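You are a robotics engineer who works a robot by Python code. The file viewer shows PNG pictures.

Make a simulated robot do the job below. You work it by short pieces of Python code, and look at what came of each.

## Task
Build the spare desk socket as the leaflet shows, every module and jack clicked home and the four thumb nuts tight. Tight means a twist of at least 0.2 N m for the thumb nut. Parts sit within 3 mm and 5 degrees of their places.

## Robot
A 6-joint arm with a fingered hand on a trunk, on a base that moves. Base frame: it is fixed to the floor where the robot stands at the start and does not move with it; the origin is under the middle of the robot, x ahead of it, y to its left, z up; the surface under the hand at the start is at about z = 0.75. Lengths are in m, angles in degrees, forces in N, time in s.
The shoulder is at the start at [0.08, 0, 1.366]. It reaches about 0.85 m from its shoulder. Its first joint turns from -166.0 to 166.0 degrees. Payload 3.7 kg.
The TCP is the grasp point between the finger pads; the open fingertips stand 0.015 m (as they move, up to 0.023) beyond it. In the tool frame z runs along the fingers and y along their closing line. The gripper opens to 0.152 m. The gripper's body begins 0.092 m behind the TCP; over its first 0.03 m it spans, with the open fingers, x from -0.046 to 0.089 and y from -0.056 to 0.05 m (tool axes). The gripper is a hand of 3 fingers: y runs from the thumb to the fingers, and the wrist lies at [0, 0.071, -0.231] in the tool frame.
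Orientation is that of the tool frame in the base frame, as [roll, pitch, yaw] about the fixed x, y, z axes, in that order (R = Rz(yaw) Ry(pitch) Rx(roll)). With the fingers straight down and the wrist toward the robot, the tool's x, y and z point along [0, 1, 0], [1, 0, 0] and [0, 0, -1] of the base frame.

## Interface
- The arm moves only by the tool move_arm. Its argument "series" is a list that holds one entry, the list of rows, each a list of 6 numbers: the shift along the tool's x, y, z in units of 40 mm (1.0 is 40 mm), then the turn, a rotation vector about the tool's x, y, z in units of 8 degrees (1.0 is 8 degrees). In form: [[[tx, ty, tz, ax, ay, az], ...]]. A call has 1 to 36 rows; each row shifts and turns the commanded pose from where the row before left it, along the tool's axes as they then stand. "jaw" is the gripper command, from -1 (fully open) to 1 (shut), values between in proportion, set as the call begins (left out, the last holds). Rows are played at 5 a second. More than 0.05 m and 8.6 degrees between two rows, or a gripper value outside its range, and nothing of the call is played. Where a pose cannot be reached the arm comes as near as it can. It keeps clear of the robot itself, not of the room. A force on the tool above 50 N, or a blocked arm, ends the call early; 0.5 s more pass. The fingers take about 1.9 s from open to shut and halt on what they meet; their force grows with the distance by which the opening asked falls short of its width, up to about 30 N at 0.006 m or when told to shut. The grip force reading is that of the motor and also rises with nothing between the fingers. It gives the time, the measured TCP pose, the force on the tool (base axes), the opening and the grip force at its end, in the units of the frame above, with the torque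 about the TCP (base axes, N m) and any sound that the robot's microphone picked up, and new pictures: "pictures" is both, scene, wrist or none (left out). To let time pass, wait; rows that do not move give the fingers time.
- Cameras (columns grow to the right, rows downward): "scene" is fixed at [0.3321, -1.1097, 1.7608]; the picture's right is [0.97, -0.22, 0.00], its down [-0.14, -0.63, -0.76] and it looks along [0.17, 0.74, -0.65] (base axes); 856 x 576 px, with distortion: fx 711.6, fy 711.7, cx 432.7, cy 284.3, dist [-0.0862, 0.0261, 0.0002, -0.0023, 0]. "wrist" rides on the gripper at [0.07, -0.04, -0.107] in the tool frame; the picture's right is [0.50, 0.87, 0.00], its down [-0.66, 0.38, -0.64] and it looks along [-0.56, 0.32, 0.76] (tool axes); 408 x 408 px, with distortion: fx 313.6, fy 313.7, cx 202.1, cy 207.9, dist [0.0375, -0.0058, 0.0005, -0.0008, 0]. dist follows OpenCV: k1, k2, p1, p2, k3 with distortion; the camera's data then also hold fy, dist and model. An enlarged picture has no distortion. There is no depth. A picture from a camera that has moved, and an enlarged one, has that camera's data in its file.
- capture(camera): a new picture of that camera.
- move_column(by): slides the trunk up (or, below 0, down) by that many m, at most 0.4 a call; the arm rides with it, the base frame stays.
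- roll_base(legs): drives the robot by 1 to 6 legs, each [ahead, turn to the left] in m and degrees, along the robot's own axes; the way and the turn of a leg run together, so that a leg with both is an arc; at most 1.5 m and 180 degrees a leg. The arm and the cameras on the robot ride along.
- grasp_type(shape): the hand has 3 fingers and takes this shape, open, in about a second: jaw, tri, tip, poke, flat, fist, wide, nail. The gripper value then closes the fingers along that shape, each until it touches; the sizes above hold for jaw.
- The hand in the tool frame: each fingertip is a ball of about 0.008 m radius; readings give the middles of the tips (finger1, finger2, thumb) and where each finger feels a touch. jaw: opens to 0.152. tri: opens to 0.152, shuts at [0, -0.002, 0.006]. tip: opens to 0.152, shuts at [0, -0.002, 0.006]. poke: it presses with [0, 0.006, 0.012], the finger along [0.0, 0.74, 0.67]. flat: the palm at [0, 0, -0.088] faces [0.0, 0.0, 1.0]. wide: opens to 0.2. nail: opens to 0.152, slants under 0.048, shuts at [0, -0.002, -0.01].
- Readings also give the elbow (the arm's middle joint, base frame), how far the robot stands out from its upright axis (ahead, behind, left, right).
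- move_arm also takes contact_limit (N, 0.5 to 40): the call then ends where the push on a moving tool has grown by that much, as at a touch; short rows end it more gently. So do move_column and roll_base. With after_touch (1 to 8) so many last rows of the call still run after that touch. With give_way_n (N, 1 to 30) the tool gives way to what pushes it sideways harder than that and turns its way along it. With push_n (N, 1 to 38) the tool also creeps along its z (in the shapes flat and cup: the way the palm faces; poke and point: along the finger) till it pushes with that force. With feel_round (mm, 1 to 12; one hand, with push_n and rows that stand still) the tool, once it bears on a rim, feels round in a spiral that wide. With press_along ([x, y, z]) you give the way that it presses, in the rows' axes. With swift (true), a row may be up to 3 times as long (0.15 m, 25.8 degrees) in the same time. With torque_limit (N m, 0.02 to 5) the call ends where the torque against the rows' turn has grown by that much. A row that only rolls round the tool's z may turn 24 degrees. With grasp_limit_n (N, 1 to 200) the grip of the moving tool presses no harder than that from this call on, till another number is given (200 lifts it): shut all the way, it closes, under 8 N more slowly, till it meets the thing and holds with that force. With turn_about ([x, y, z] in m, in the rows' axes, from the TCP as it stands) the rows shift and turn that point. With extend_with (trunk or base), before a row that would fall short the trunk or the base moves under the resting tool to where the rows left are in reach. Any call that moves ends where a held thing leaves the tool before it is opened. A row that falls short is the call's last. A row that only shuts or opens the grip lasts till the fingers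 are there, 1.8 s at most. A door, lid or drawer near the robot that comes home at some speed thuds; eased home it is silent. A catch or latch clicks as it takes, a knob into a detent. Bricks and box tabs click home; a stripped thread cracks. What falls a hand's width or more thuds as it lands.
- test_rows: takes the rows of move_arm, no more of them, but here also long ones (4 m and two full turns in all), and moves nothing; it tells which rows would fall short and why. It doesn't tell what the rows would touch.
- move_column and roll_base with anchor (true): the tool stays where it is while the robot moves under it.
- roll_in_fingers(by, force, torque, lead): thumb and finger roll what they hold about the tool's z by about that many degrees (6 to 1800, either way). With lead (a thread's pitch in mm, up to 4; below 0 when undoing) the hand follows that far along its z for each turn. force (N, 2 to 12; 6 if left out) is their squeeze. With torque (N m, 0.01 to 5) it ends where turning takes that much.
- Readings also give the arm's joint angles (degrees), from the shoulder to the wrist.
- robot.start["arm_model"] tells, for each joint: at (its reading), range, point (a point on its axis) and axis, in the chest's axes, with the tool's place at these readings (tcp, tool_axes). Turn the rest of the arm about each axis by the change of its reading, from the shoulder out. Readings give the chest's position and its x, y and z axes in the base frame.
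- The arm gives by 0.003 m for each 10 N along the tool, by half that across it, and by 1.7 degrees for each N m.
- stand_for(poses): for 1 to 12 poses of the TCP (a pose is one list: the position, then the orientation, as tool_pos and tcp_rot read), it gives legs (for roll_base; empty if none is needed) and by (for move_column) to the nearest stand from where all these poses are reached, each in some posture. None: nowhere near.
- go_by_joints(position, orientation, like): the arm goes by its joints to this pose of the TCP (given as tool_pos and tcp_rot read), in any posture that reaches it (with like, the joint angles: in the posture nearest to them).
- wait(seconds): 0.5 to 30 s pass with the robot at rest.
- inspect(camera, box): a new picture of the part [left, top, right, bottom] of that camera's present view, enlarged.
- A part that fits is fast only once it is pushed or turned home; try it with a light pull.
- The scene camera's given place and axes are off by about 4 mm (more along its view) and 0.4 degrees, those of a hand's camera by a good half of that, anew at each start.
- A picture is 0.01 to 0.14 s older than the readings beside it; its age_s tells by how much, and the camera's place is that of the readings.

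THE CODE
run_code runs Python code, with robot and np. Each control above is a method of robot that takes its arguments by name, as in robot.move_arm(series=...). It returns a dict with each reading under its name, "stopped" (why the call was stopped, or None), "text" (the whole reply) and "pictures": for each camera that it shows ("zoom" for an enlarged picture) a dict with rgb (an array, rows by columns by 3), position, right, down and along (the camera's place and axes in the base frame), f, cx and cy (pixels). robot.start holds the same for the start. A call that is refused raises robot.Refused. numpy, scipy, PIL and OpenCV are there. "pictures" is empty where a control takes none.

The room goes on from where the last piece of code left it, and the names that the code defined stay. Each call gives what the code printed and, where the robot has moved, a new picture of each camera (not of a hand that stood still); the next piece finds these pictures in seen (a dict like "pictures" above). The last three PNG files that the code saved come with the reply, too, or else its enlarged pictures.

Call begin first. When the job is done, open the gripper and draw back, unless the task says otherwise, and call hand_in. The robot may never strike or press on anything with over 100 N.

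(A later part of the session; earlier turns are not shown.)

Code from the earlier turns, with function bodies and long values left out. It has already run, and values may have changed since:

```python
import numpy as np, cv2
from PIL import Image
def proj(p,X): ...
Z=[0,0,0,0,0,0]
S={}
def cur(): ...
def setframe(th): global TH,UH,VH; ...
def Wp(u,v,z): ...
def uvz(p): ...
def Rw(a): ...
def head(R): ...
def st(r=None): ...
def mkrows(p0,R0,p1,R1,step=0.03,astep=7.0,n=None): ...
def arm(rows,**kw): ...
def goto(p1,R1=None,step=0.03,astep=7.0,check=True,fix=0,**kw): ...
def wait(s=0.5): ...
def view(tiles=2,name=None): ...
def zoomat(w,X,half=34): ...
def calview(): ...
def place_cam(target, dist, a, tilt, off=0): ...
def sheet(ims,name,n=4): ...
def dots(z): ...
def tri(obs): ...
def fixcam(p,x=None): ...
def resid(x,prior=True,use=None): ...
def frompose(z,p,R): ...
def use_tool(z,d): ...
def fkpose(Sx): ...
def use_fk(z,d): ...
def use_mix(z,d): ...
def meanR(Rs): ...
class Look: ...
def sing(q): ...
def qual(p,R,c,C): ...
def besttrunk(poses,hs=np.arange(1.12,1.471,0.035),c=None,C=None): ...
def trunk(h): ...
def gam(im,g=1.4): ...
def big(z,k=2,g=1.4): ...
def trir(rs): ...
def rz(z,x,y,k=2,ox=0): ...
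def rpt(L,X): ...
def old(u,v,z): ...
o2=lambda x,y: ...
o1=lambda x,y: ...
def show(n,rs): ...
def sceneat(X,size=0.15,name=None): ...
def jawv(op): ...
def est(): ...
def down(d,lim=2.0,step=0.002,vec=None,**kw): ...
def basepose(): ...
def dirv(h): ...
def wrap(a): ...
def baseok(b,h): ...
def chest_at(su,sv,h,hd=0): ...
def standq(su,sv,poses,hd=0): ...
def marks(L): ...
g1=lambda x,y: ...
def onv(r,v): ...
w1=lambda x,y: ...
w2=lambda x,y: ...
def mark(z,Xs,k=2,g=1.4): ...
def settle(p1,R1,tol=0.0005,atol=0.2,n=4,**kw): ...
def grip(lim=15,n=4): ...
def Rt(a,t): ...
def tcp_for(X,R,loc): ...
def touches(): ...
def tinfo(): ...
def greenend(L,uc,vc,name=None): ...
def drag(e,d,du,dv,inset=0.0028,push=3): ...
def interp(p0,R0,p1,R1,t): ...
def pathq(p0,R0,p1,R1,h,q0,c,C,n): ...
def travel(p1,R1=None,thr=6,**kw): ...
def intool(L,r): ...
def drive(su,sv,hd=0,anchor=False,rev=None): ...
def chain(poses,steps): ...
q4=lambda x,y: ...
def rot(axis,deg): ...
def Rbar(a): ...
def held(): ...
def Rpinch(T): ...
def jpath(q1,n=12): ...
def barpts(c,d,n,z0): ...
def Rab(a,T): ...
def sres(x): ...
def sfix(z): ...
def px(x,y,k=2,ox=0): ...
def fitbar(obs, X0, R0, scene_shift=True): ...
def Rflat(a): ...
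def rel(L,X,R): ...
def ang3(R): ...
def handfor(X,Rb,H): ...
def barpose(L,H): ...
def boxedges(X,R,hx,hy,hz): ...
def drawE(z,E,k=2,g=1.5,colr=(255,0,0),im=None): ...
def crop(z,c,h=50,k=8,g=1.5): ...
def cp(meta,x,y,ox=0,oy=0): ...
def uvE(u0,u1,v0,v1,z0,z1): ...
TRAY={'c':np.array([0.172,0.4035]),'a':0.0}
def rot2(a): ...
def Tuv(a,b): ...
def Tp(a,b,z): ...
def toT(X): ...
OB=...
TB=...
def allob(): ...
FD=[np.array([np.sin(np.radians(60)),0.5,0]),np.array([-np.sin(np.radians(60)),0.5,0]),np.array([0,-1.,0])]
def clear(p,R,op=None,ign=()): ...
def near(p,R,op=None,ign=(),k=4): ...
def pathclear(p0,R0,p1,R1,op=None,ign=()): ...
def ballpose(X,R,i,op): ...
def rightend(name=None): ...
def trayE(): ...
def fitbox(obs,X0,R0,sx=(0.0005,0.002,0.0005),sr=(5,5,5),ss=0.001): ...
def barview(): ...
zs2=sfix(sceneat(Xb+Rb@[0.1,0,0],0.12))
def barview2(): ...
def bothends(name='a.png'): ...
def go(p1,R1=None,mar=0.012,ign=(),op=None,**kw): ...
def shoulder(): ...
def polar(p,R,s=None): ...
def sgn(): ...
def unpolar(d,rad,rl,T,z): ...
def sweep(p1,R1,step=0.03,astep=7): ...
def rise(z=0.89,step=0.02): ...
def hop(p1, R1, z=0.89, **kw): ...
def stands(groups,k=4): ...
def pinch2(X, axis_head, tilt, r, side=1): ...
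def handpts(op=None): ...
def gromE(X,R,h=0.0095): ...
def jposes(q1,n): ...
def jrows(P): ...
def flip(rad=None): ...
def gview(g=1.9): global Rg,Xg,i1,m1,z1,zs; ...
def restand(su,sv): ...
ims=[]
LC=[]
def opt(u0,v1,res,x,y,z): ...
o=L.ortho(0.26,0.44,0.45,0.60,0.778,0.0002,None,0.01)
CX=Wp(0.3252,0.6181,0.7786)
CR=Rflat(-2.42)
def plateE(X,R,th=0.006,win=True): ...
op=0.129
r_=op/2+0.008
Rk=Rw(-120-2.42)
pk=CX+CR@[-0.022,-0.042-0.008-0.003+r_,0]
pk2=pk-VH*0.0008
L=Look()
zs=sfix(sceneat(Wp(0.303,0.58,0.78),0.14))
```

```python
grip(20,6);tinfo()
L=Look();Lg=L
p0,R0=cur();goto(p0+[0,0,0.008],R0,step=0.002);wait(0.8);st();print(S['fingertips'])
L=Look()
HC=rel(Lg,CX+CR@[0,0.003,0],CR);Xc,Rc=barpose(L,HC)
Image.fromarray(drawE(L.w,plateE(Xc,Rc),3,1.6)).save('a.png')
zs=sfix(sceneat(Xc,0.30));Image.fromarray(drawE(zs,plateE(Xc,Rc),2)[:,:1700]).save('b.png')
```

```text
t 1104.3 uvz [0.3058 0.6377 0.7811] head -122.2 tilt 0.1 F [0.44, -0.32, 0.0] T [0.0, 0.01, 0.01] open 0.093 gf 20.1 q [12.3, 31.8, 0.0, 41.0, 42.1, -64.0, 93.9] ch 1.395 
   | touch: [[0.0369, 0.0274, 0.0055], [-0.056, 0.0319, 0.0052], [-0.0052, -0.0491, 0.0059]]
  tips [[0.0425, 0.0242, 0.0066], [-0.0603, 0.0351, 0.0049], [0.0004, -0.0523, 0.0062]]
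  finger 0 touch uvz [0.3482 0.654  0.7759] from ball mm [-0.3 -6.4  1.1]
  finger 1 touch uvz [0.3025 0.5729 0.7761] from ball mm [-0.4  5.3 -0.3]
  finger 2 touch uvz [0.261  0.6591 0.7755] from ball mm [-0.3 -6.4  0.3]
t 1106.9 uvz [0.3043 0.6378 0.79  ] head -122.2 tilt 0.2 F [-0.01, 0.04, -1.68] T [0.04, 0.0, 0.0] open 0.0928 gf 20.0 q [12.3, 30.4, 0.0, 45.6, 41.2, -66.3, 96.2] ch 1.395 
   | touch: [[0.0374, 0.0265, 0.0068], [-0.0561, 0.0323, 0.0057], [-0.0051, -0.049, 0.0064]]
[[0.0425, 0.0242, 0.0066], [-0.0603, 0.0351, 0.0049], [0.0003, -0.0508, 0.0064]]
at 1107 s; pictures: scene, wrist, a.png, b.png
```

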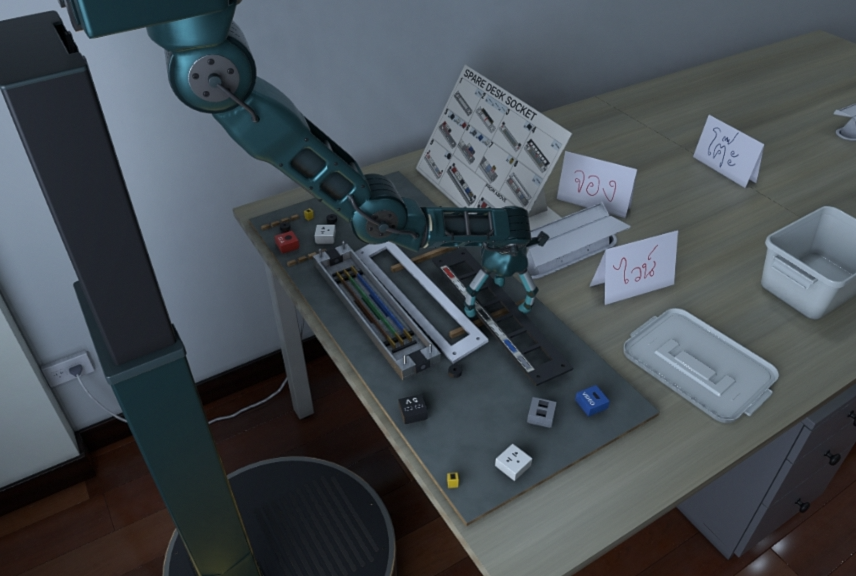

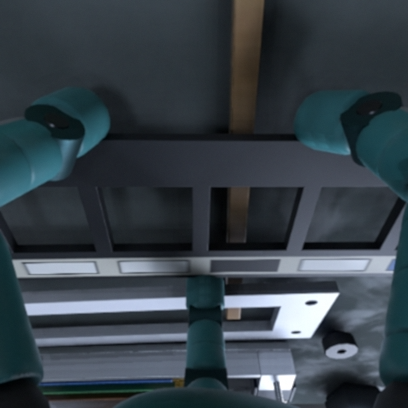

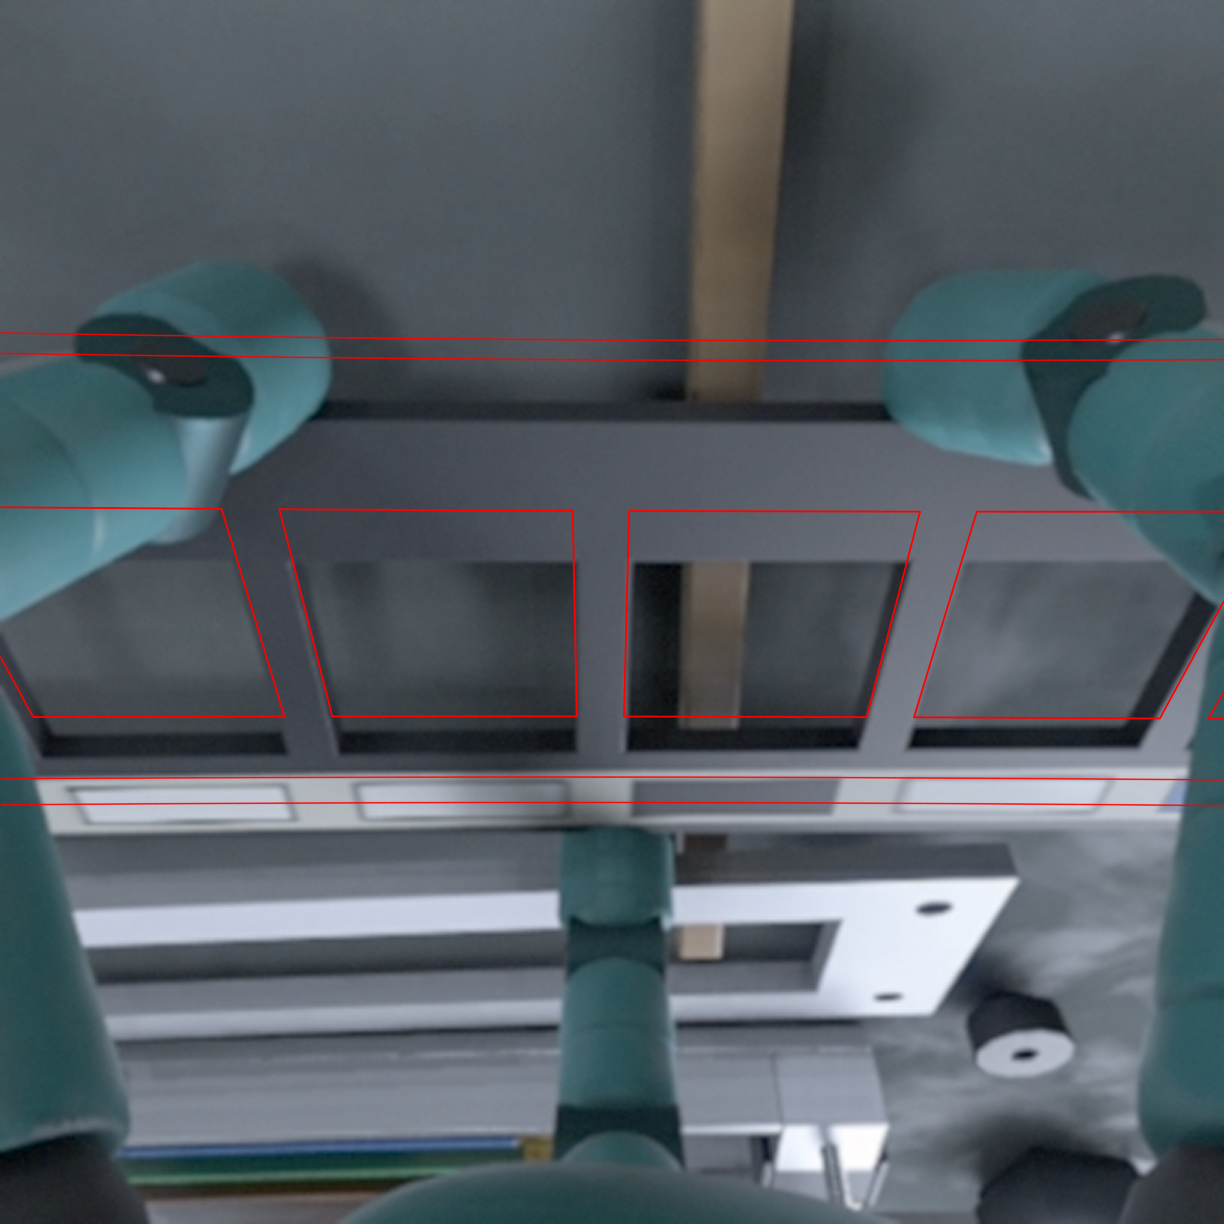

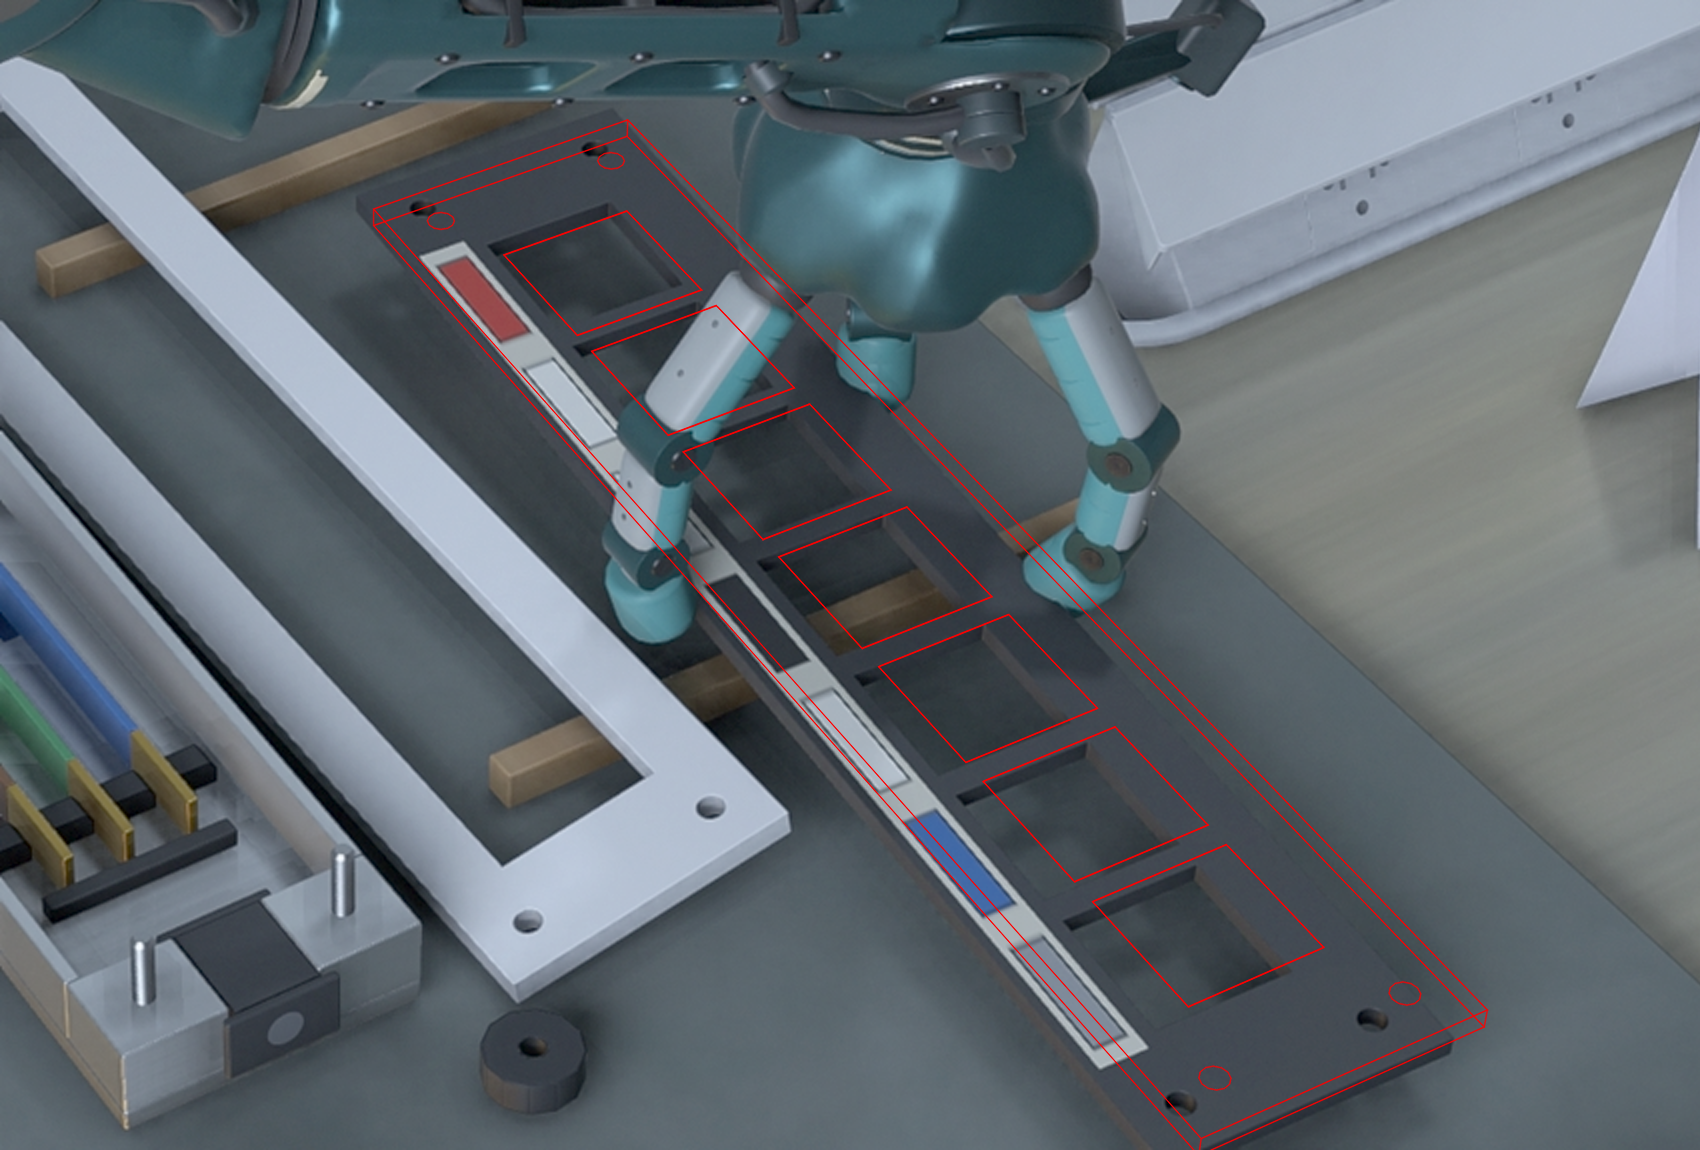

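```python
def holeobs(z,pts,k=2,sc_=1): return [(z,[a,b,0],px(x,y,k),sc_) for (a,b),(x,y) in pts]
obs=holeobs(zs,[((-0.186,-0.028),(422,208)),((-0.186,0.028),(594,149)),((0.186,-0.028),(1180,1103)),((0.186,0.028),(1372,1020))])
w=0.0201
obs+=holeobs(L.w,[((-0.048-w,w),(293,561)),((-0.048+w,w),(576,562)),((-w,w),(631,562)),((w,w),(908,562)),((-0.048-w,-w),(339,754)),((-0.048+w,-w),(577,752)),((-w,-w),(627,751)),((w,-w),(859,749)),((0.048-w,-w),(906,749)),((0.048+w,-w),(1139,746)),((-0.096-w,-w),(44,758)),((-0.096+w,-w),(287,755))],3,0)
X2,R2=fitbox(obs,Xc,Rc,sx=(0.01,0.01,0.003),sr=(5,5,5));print(uvz(X2),ang3(R2))
HC=rel(L,X2,R2);print(HC[0]);del OB['carrier']
p0,R0=cur();goto(p0+[0,0,0.07],R0,step=0.012)
XS=Tp(0,0,0.795);pS,RS=handfor(XS,Rflat(TRAY['a']),HC);print(uvz(pS),head(RS),np.degrees(np.arccos(-RS[2,2])),near(pS,RS))
go(pS+[0,0,0.06],RS,step=0.02,astep=2);st()
go(pS+[0,0,0.035],RS,step=0.01)
def pview(H,th=0.006,win=True):
    global zs,zs2,Xc,Rc,mL,mR
    Xc,Rc=barpose(L,H);print('plate',np.round(toT(Xc),4),ang3(Rc))
    E=plateE(Xc,Rc,th,win)+trayE()
    Image.fromarray(drawE(L.w,E,3,1.6)[200:1000]).save('b.png')
    ims=[];raw=[];ms=[];zz=[]
    for s_ in(-1,1):
        c_=Xc+Rc@[0.186*s_,0,-0.008];z=sfix(sceneat(c_,0.12));i1,m1=crop(z,proj(z,c_),204,2)
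        im=drawE(z,E,2);x0,y0,k=m1;ims.append(np.pad(im,((400,400),(400,400),(0,0)))[y0*2+400:y0*2+1216,x0*2+400:x0*2+1216][100:716]);raw.append(i1[100:716]);ms.append(m1);zz.append(z)
    zs,zs2=zz;mL,mR=ms;sheet(ims+raw,'a.png',2)
L=Look();st();pview(HC)
```

```text
res [ 0.2  1.3  0.3  0.4 -0.4 -0.1 -0.2 -1.2 -0.9  0.4  1.  -0.6  0.8 -0.7
  1.9 -1.5 -0.1  0.6  0.9 -0.1 -1.5  0.1 -0.2 -0.1 -1.3 -0.3 -1.3  0.5
 -1.7  1.2  2.7  0.4  0.1  0.1  1.3  0.1 -0.8  0.1  0.1  0.3 -0.1]
[0.32507279 0.61314611 0.78737321] [ 0.57  1.55 -3.02]
[-0.00965217  0.03036101  0.00224307]
[0.14717077 0.43266528 0.79648272] -119.2426227052012 1.607096896821078 [('t_near', -3.8), ('t_far', -3.4), ('cover_n', 0.5), ('t_floor', 10.8)]
t 1112.2 uvz [0.1466 0.4332 0.8565] head -119.2 tilt 1.6 F [-0.5, 0.3, -1.7] T [0.04, 0.01, -0.01] open 0.0924 gf 20.0 q [-15.4, -7.7, 0.0, 113.7, 26.6, -78.1, 135.9] ch 1.395 
   | touch: [[0.037, 0.0264, 0.006], [-0.056, 0.0324, 0.0048], [-0.0051, -0.0488, 0.006]]
t 1113.8 uvz [0.1471 0.4329 0.8334] head -119.2 tilt 1.7 F [0.3, -0.1, -1.56] T [0.04, -0.01, -0.02] open 0.0923 gf 19.9 q [-15.8, -8.5, 0.0, 109.0, 26.9, -72.8, 133.4] ch 1.395 
   | touch: [[0.0359, 0.0261, 0.006], [-0.0564, 0.0315, 0.0048], [-0.0058, -0.0484, 0.0056]]
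plate [-1.000e-04 -6.000e-04  8.313e-01] [ 0.09 -0.13 -0.01]
at 1114 s; pictures: scene, wrist, b.png, a.png
```

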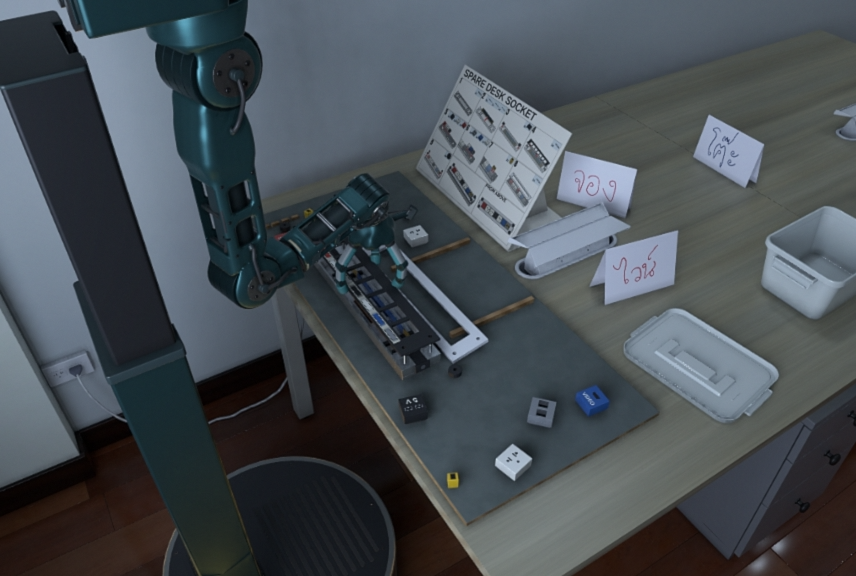

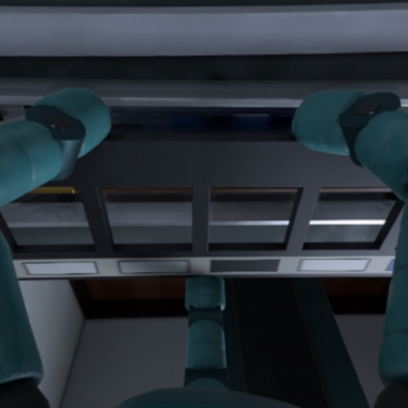

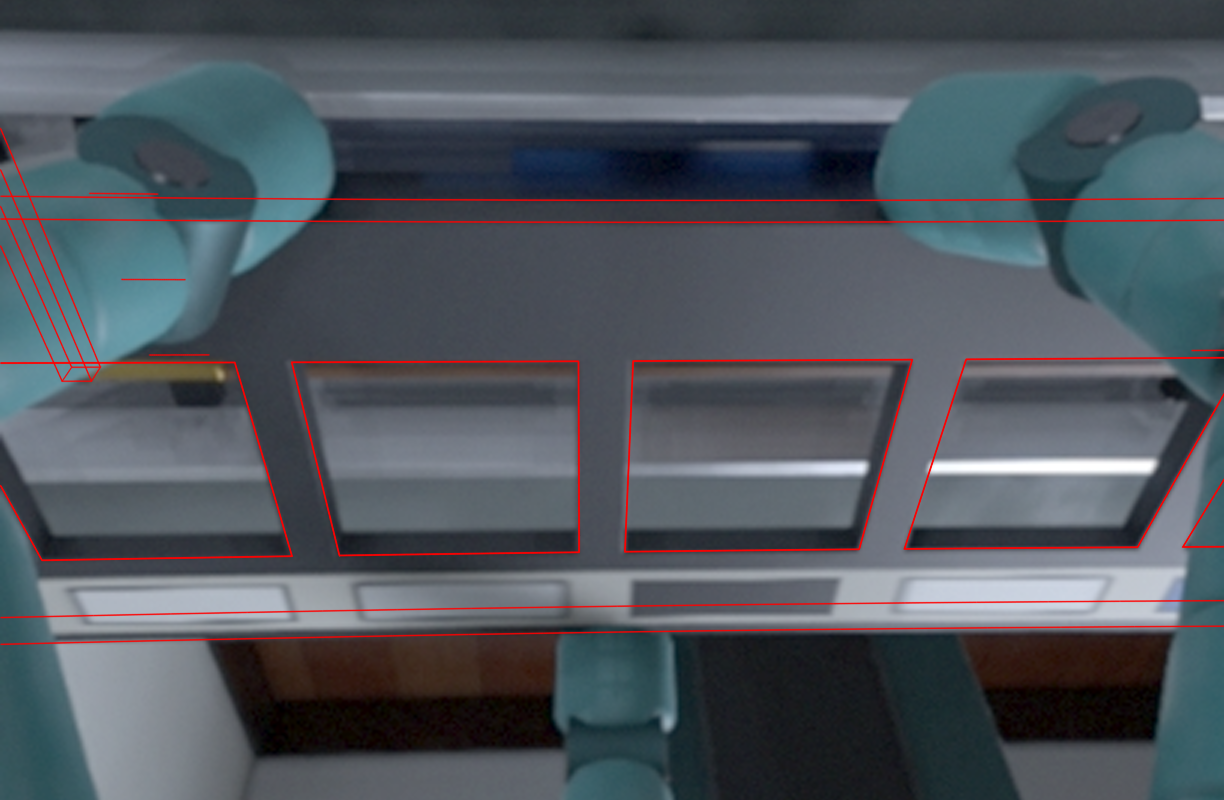

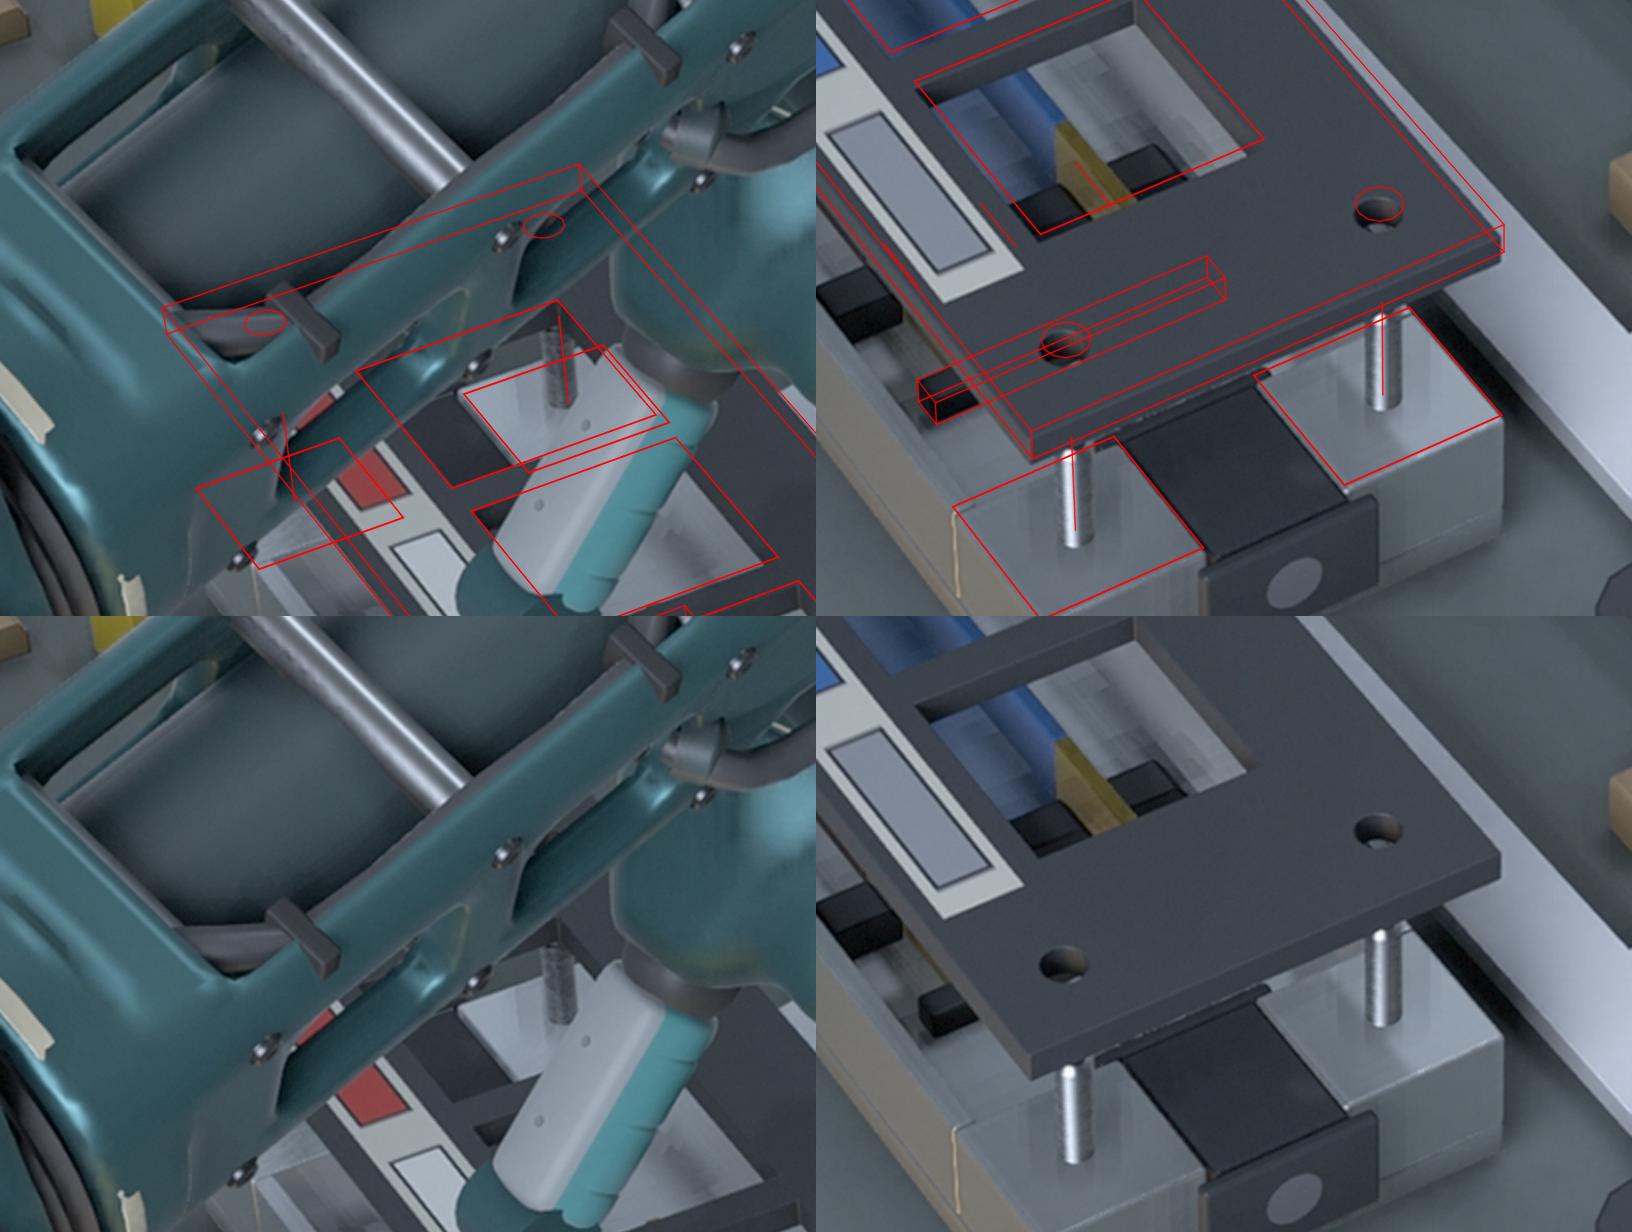

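```python
pS,RS=handfor(XS+VH*0.0002,Rflat(TRAY['a']+0.15),HC)
L=settle(pS+[0,0,0.0235],RS,n=4,contact_limit=1.5,atol=0.12);st();pview(HC)
```

```text
settle 3 err uvz mm [0.2 0.3 1. ] rot [-0.22 -0.02  0.12]
t 1118.0 uvz [0.1462 0.4333 0.8187] head -119.2 tilt 1.5 F [0.01, -0.18, -1.77] T [0.06, -0.03, 0.01] open 0.0923 gf 19.9 q [-15.7, -8.6, 0.0, 106.3, 27.4, -70.2, 131.9] ch 1.395 
   | touch: [[0.0357, 0.0263, 0.0056], [-0.0566, 0.0322, 0.0042], [-0.005, -0.0482, 0.0058]]
plate [-3.000e-04 -1.000e-04  8.174e-01] [ 0.22  0.02 -0.07]
at 1118 s; pictures: scene, wrist, b.png, a.png
```

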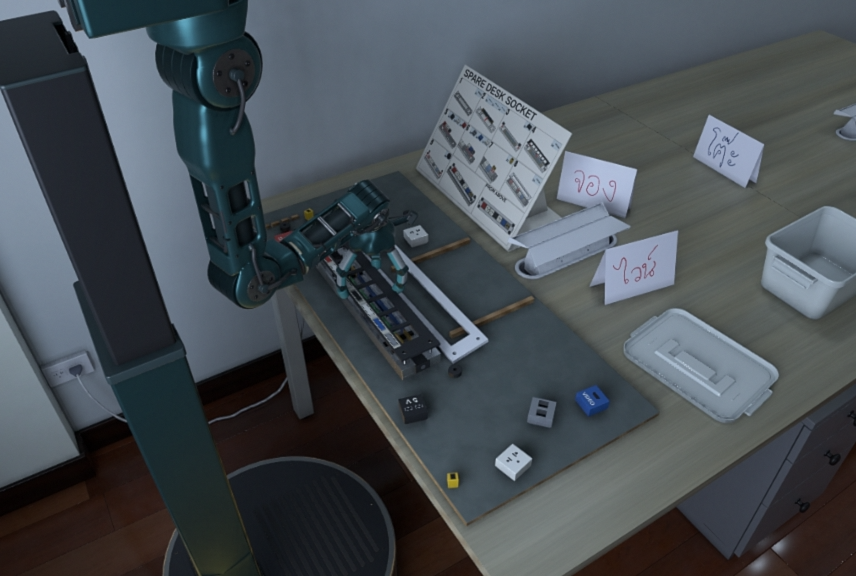

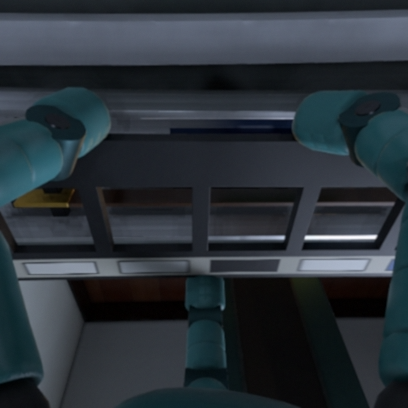

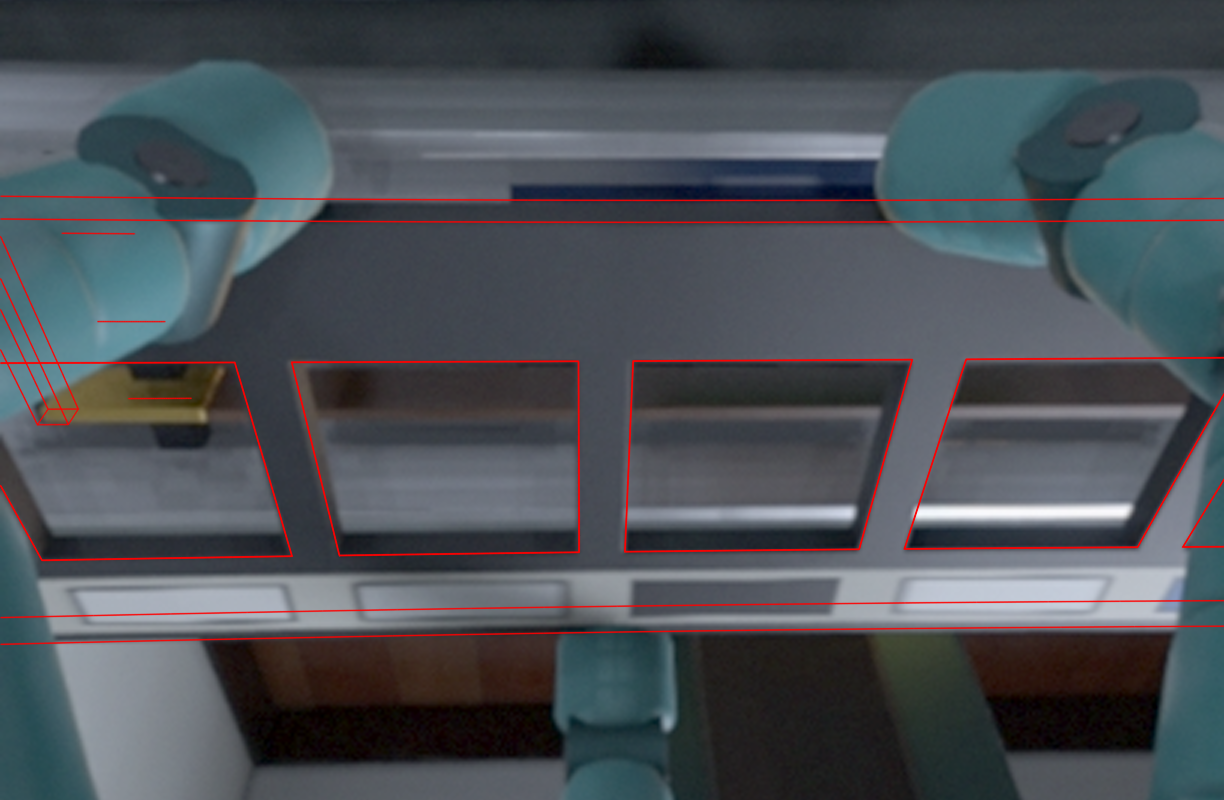

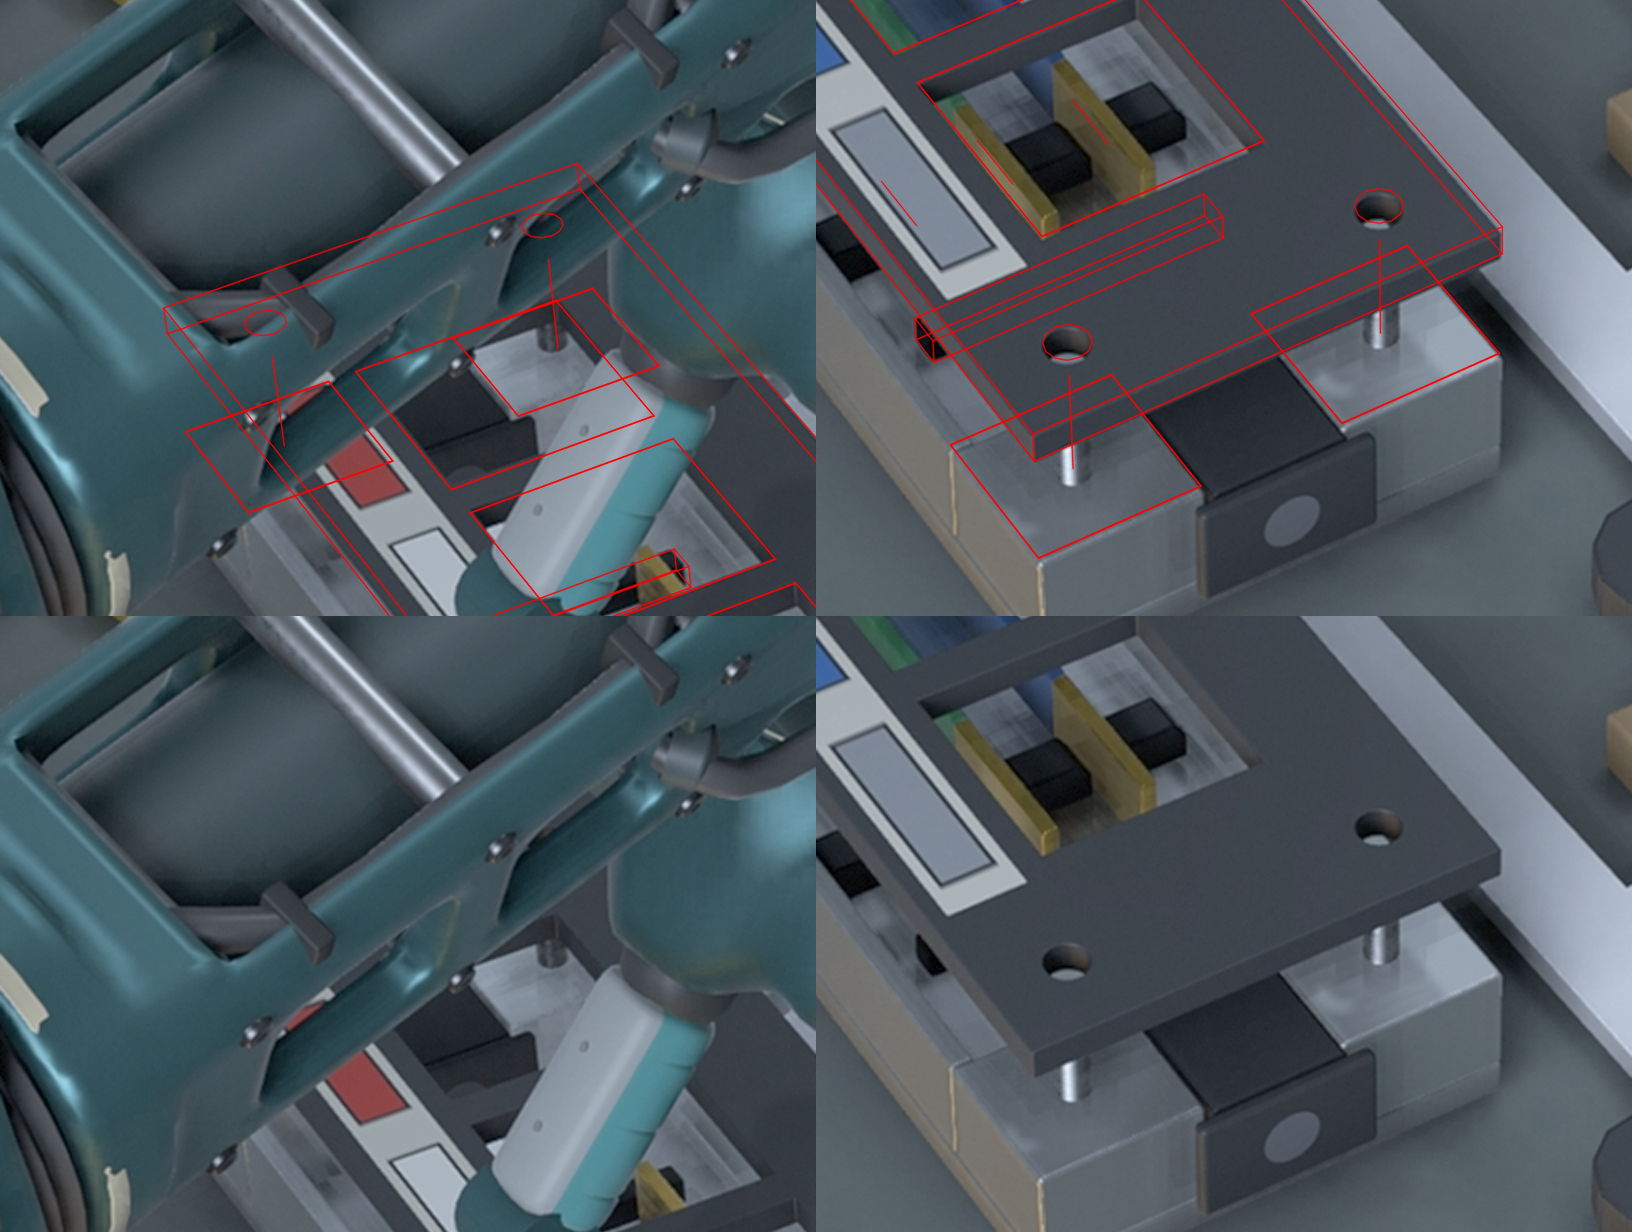

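```python
p0,R0=L.p,L.R
arm(mkrows(p0,R0,p0-[0,0,0.010],R0,n=10)+[Z],contact_limit=1.5);st()
L=Look();st();pview(HC)
```

```text
t 1120.4 uvz [0.147  0.4338 0.8099] head -119.1 tilt 1.6 F [-0.6, -0.5, -2.0] T [0.04, -0.03, 0.05] open 0.0918 gf 20.5 q [-15.8, -8.4, 0.0, 104.1, 27.8, -68.5, 131.0] ch 1.395 
   | touch: [[0.0364, 0.0262, 0.0058], [-0.0555, 0.0332, 0.0051], [-0.0048, -0.0483, 0.0064]]
t 1120.9 uvz [0.147  0.4338 0.8099] head -119.1 tilt 1.6 F [-0.11, -0.35, -1.48] T [0.07, 0.02, 0.03] open 0.0918 gf 20.1 q [-15.8, -8.4, 0.0, 104.1, 27.8, -68.5, 131.0] ch 1.395 
   | touch: [[0.0362, 0.0262, 0.0059], [-0.0554, 0.033, 0.0054], [-0.0047, -0.0472, 0.0065]]
plate [-8.000e-04  6.000e-04  8.086e-01] [ 0.16 -0.03  0.03]
at 1121 s; pictures: scene, wrist, b.png, a.png
```

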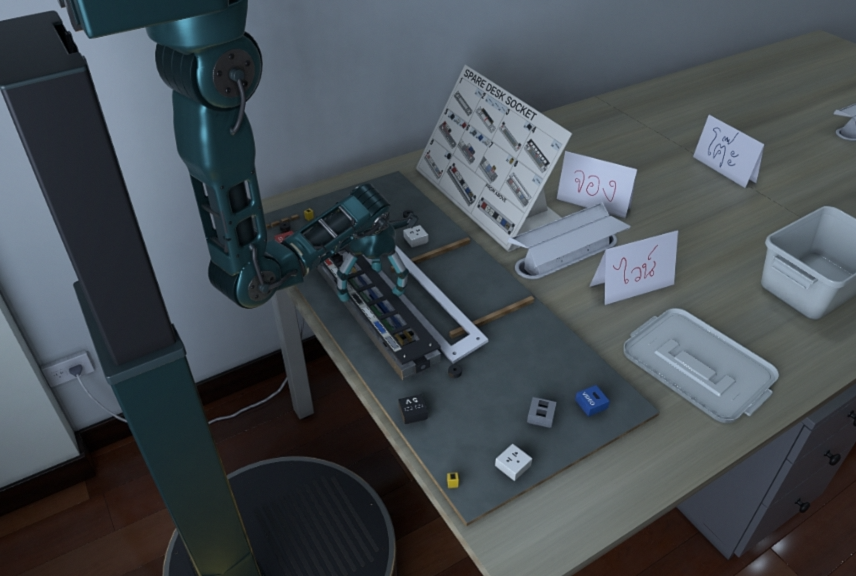

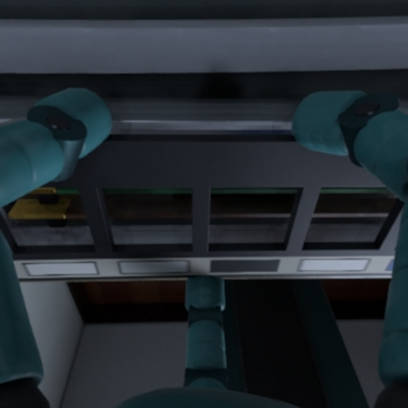

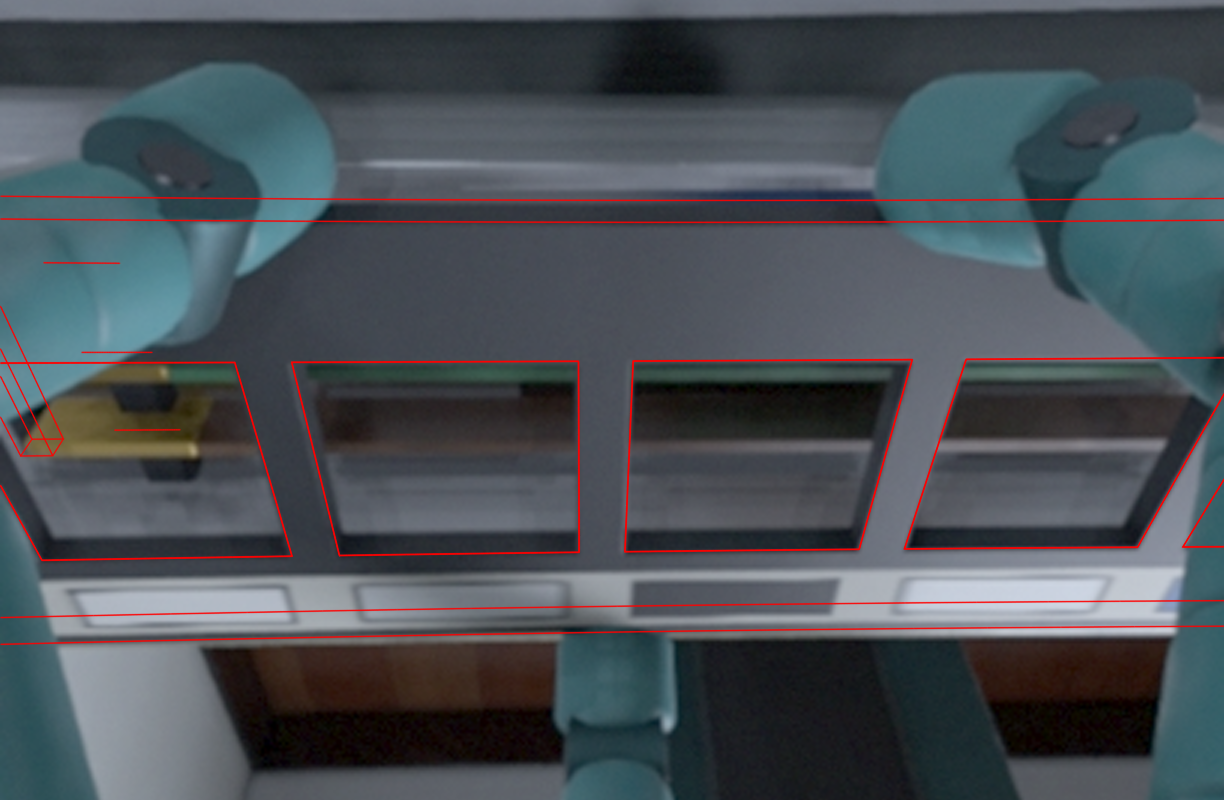

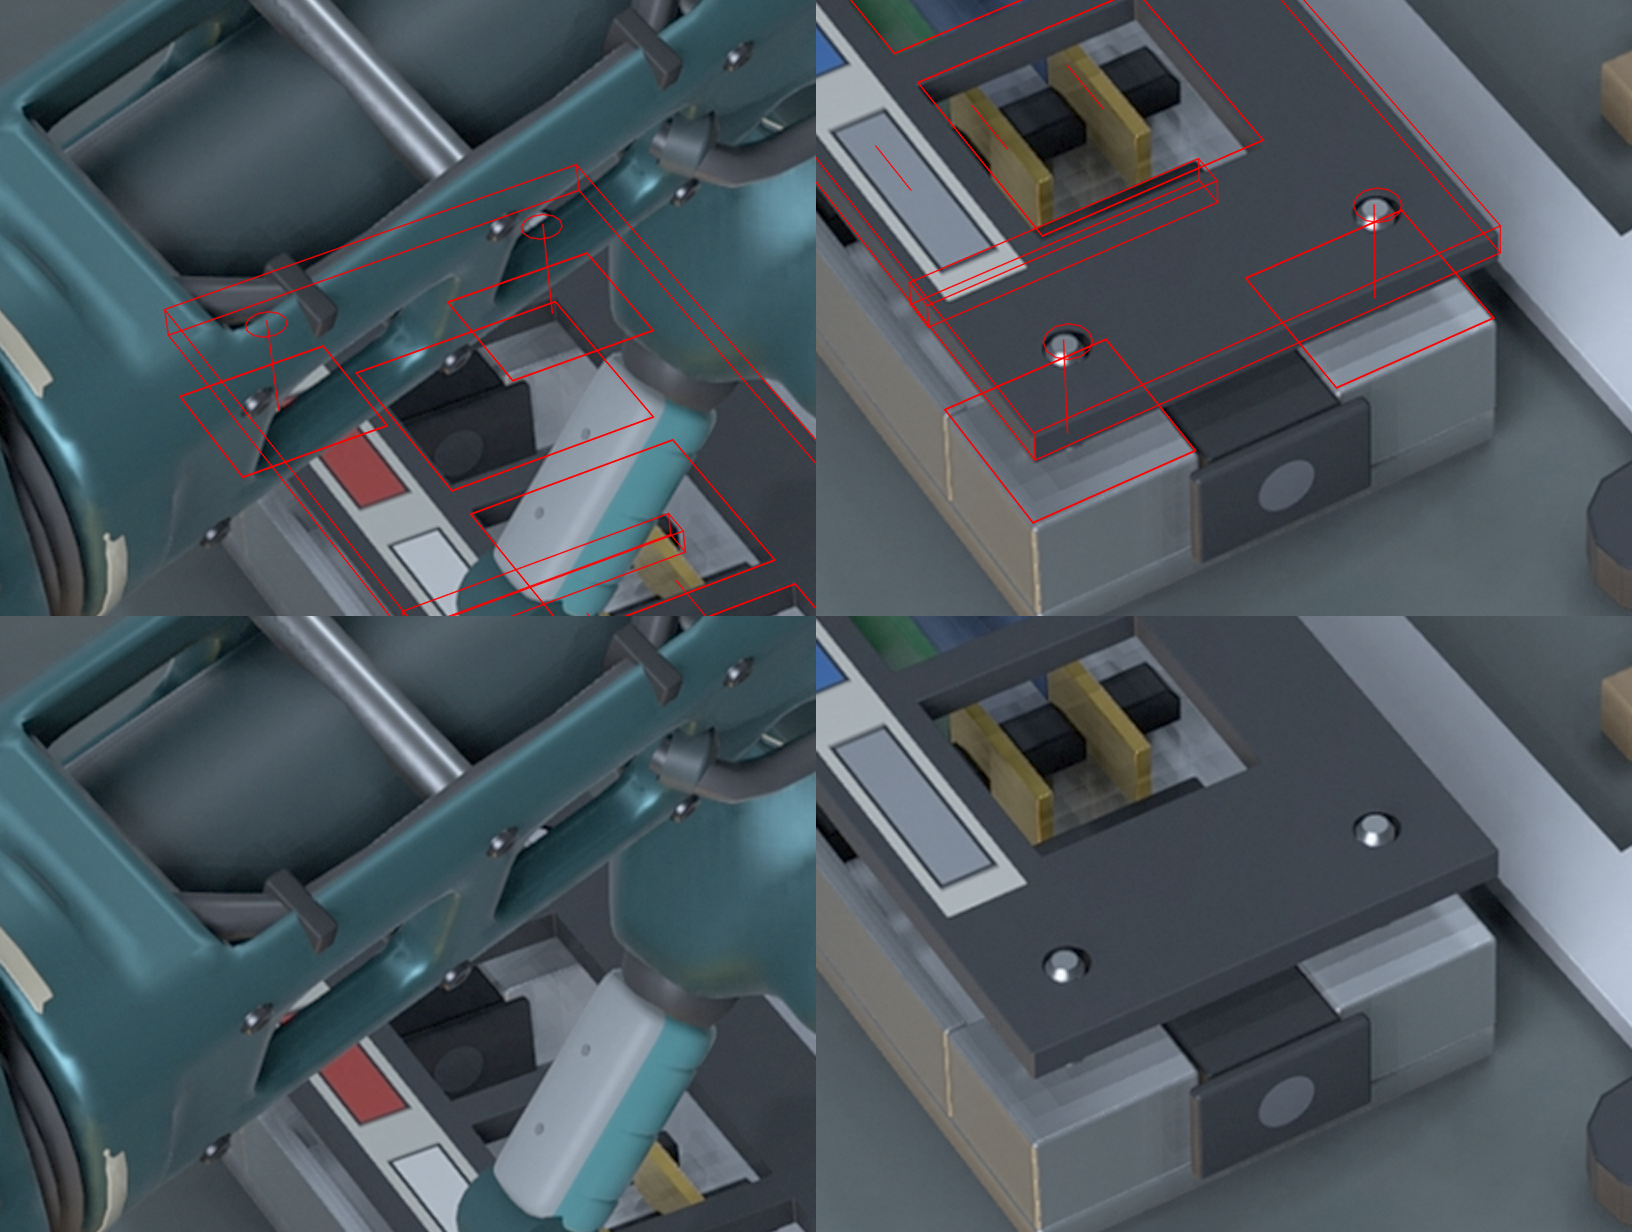

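```python
p0,R0=L.p,L.R
arm(mkrows(p0,R0,p0-[0,0,0.016],R0,n=10)+[Z],contact_limit=3);st();tinfo()
p,R=est();print('plate top',np.round(toT(p+R@HC[0]),4))
arm([Z]*5,jaw=jawv(0.134));st()
TB['carrier']=(0,0,0,0.2,0.042,0.795)
p0,R0=cur();goto(p0+[0,0,0.04],R0,step=0.008);rise(0.88);st()
hop(*place_cam(Tp(0.10,0,0.795),0.24,-150,28,10))
ims=[]
for s_ in(-1,1):
    zs=sfix(sceneat(Tp(0.16*s_,0,0.79),0.13));ims.append(zs['rgb'])
sheet(ims,'a.png',1)
```

```text
t 1123.6 uvz [0.1475 0.4333 0.7965] head -119.1 tilt 1.6 F [-0.7, 0.1, -1.3] T [-0.01, 0.01, 0.02] open 0.0908 gf 20.2 q [-15.5, -8.3, 0.0, 101.1, 28.4, -66.1, 129.3] ch 1.395 STOP:stopped in row 11: the force on the tool changed by as much as was asked; the commanded pose now lies on the row's line, as far along as the tool got
   | touch: [[0.0359, 0.0255, 0.0065], [-0.0572, 0.0328, 0.005], [-0.0047, -0.0471, 0.0055]]
   | stopped in row 11: the force on the tool changed by as much as was asked; the commanded pose now lies on the row's line, as far along as the tool got
  finger 0 touch uvz [0.1877 0.4516 0.7914] from ball mm [ 0.4 -5.  -1.4]
  finger 1 touch uvz [0.1488 0.3667 0.7922] from ball mm [ 0.2  4.4 -0.2]
  finger 2 touch uvz [0.1045 0.4514 0.7901] from ball mm [ 0.2 -6.   0.3]
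plate top [7.000e-04 0.000e+00 7.954e-01]
t 1125.6 uvz [0.1476 0.4333 0.7966] head -119.3 tilt 1.6 F [-0.22, 0.03, 0.21] T [-0.01, -0.01, -0.01] open 0.1342 gf 0.1 q [-15.5, -8.2, 0.0, 101.1, 28.4, -66.1, 129.4] ch 1.395 
t 1128.0 uvz [0.1487 0.4345 0.88  ] head -119.2 tilt 1.5 F [-0.4, 0.3, -1.0] T [0.03, 0.02, 0.02] open 0.1342 gf 0.1 q [-15.4, -7.3, 0.0, 118.4, 26.1, -82.3, 137.8] ch 1.395 
Traceback (most recent call last):
  File "code171", line 7, in <module>
    hop(*place_cam(Tp(0.10,0,0.795),0.24,-150,28,10))
    ~~~^^^^^^^^^^^^^^^^^^^^^^^^^^^^^^^^^^^^^^^^^^^^^^
  File "code133", line 31, in hop
    sweep(p1,R1,**kw)
    ~~~~~^^^^^^^^^^^^
  File "code133", line 16, in sweep
    go(*unpolar(d,a0[1]+(a1[1]-a0[1])*t,r0+(r1-r0)*t,a0[3]@Rot.from_rotvec(rv*t).as_matrix(),p0[2]+(p1[2]-p0[2])*t),step=step,astep=astep)
    ~~^^^^^^^^^^^^^^^^^^^^^^^^^^^^^^^^^^^^^^^^^^^^^^^^^^^^^^^^^^^^^^^^^^^^^^^^^^^^^^^^^^^^^^^^^^^^^^^^^^^^^^^^^^^^^^^^^^^^^^^^^^^^^^^^^^^^
  File "code132", line 7, in go
    pe,Re=cur();assert np.linalg.norm(pe-p1)<0.008 and np.degrees(Rot.from_matrix(Re.T@R1).magnitude())<3,('fell short',uvz(pe),r['text'][-500:])
                       ^^^^^^^^^^^^^^^^^^^^^^^^^^^^^^^^^^^^^^^^^^^^^^^^^^^^^^^^^^^^^^^^^^^^^^^^^^^^^^^^^^
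AssertionError: ('fell short', array([0.19980507, 0.41839899, 0.897     ]), ", -67.0, 142.2]\nelbow: [0.1655, -0.2526, 1.0629]\nout of reach, approached as far as the arm can: row 3 (row 3: the arm would meet the robot's body; short by 0.006 m and 2.0 degrees)\njoints allow a turn about the tool's z of: [0.0, -70.0]\ntrunk travel left (down, up): [-0.754, 0.086]\nrobot x, y, heading: [0.163, -0.2293, 19.5]\nstands out: [0.42, 0.268, 0.304, 0.304]\nchest position: [0.1641, -0.2303, 1.3948]\nchest axes: [[0.9434, 0.3316, -0.0001], [-0.3316, 0.9434, -0.0001], [0.0001, 0.0001, 1.0]]")
at 1130 s; pictures: scene, wrist
```

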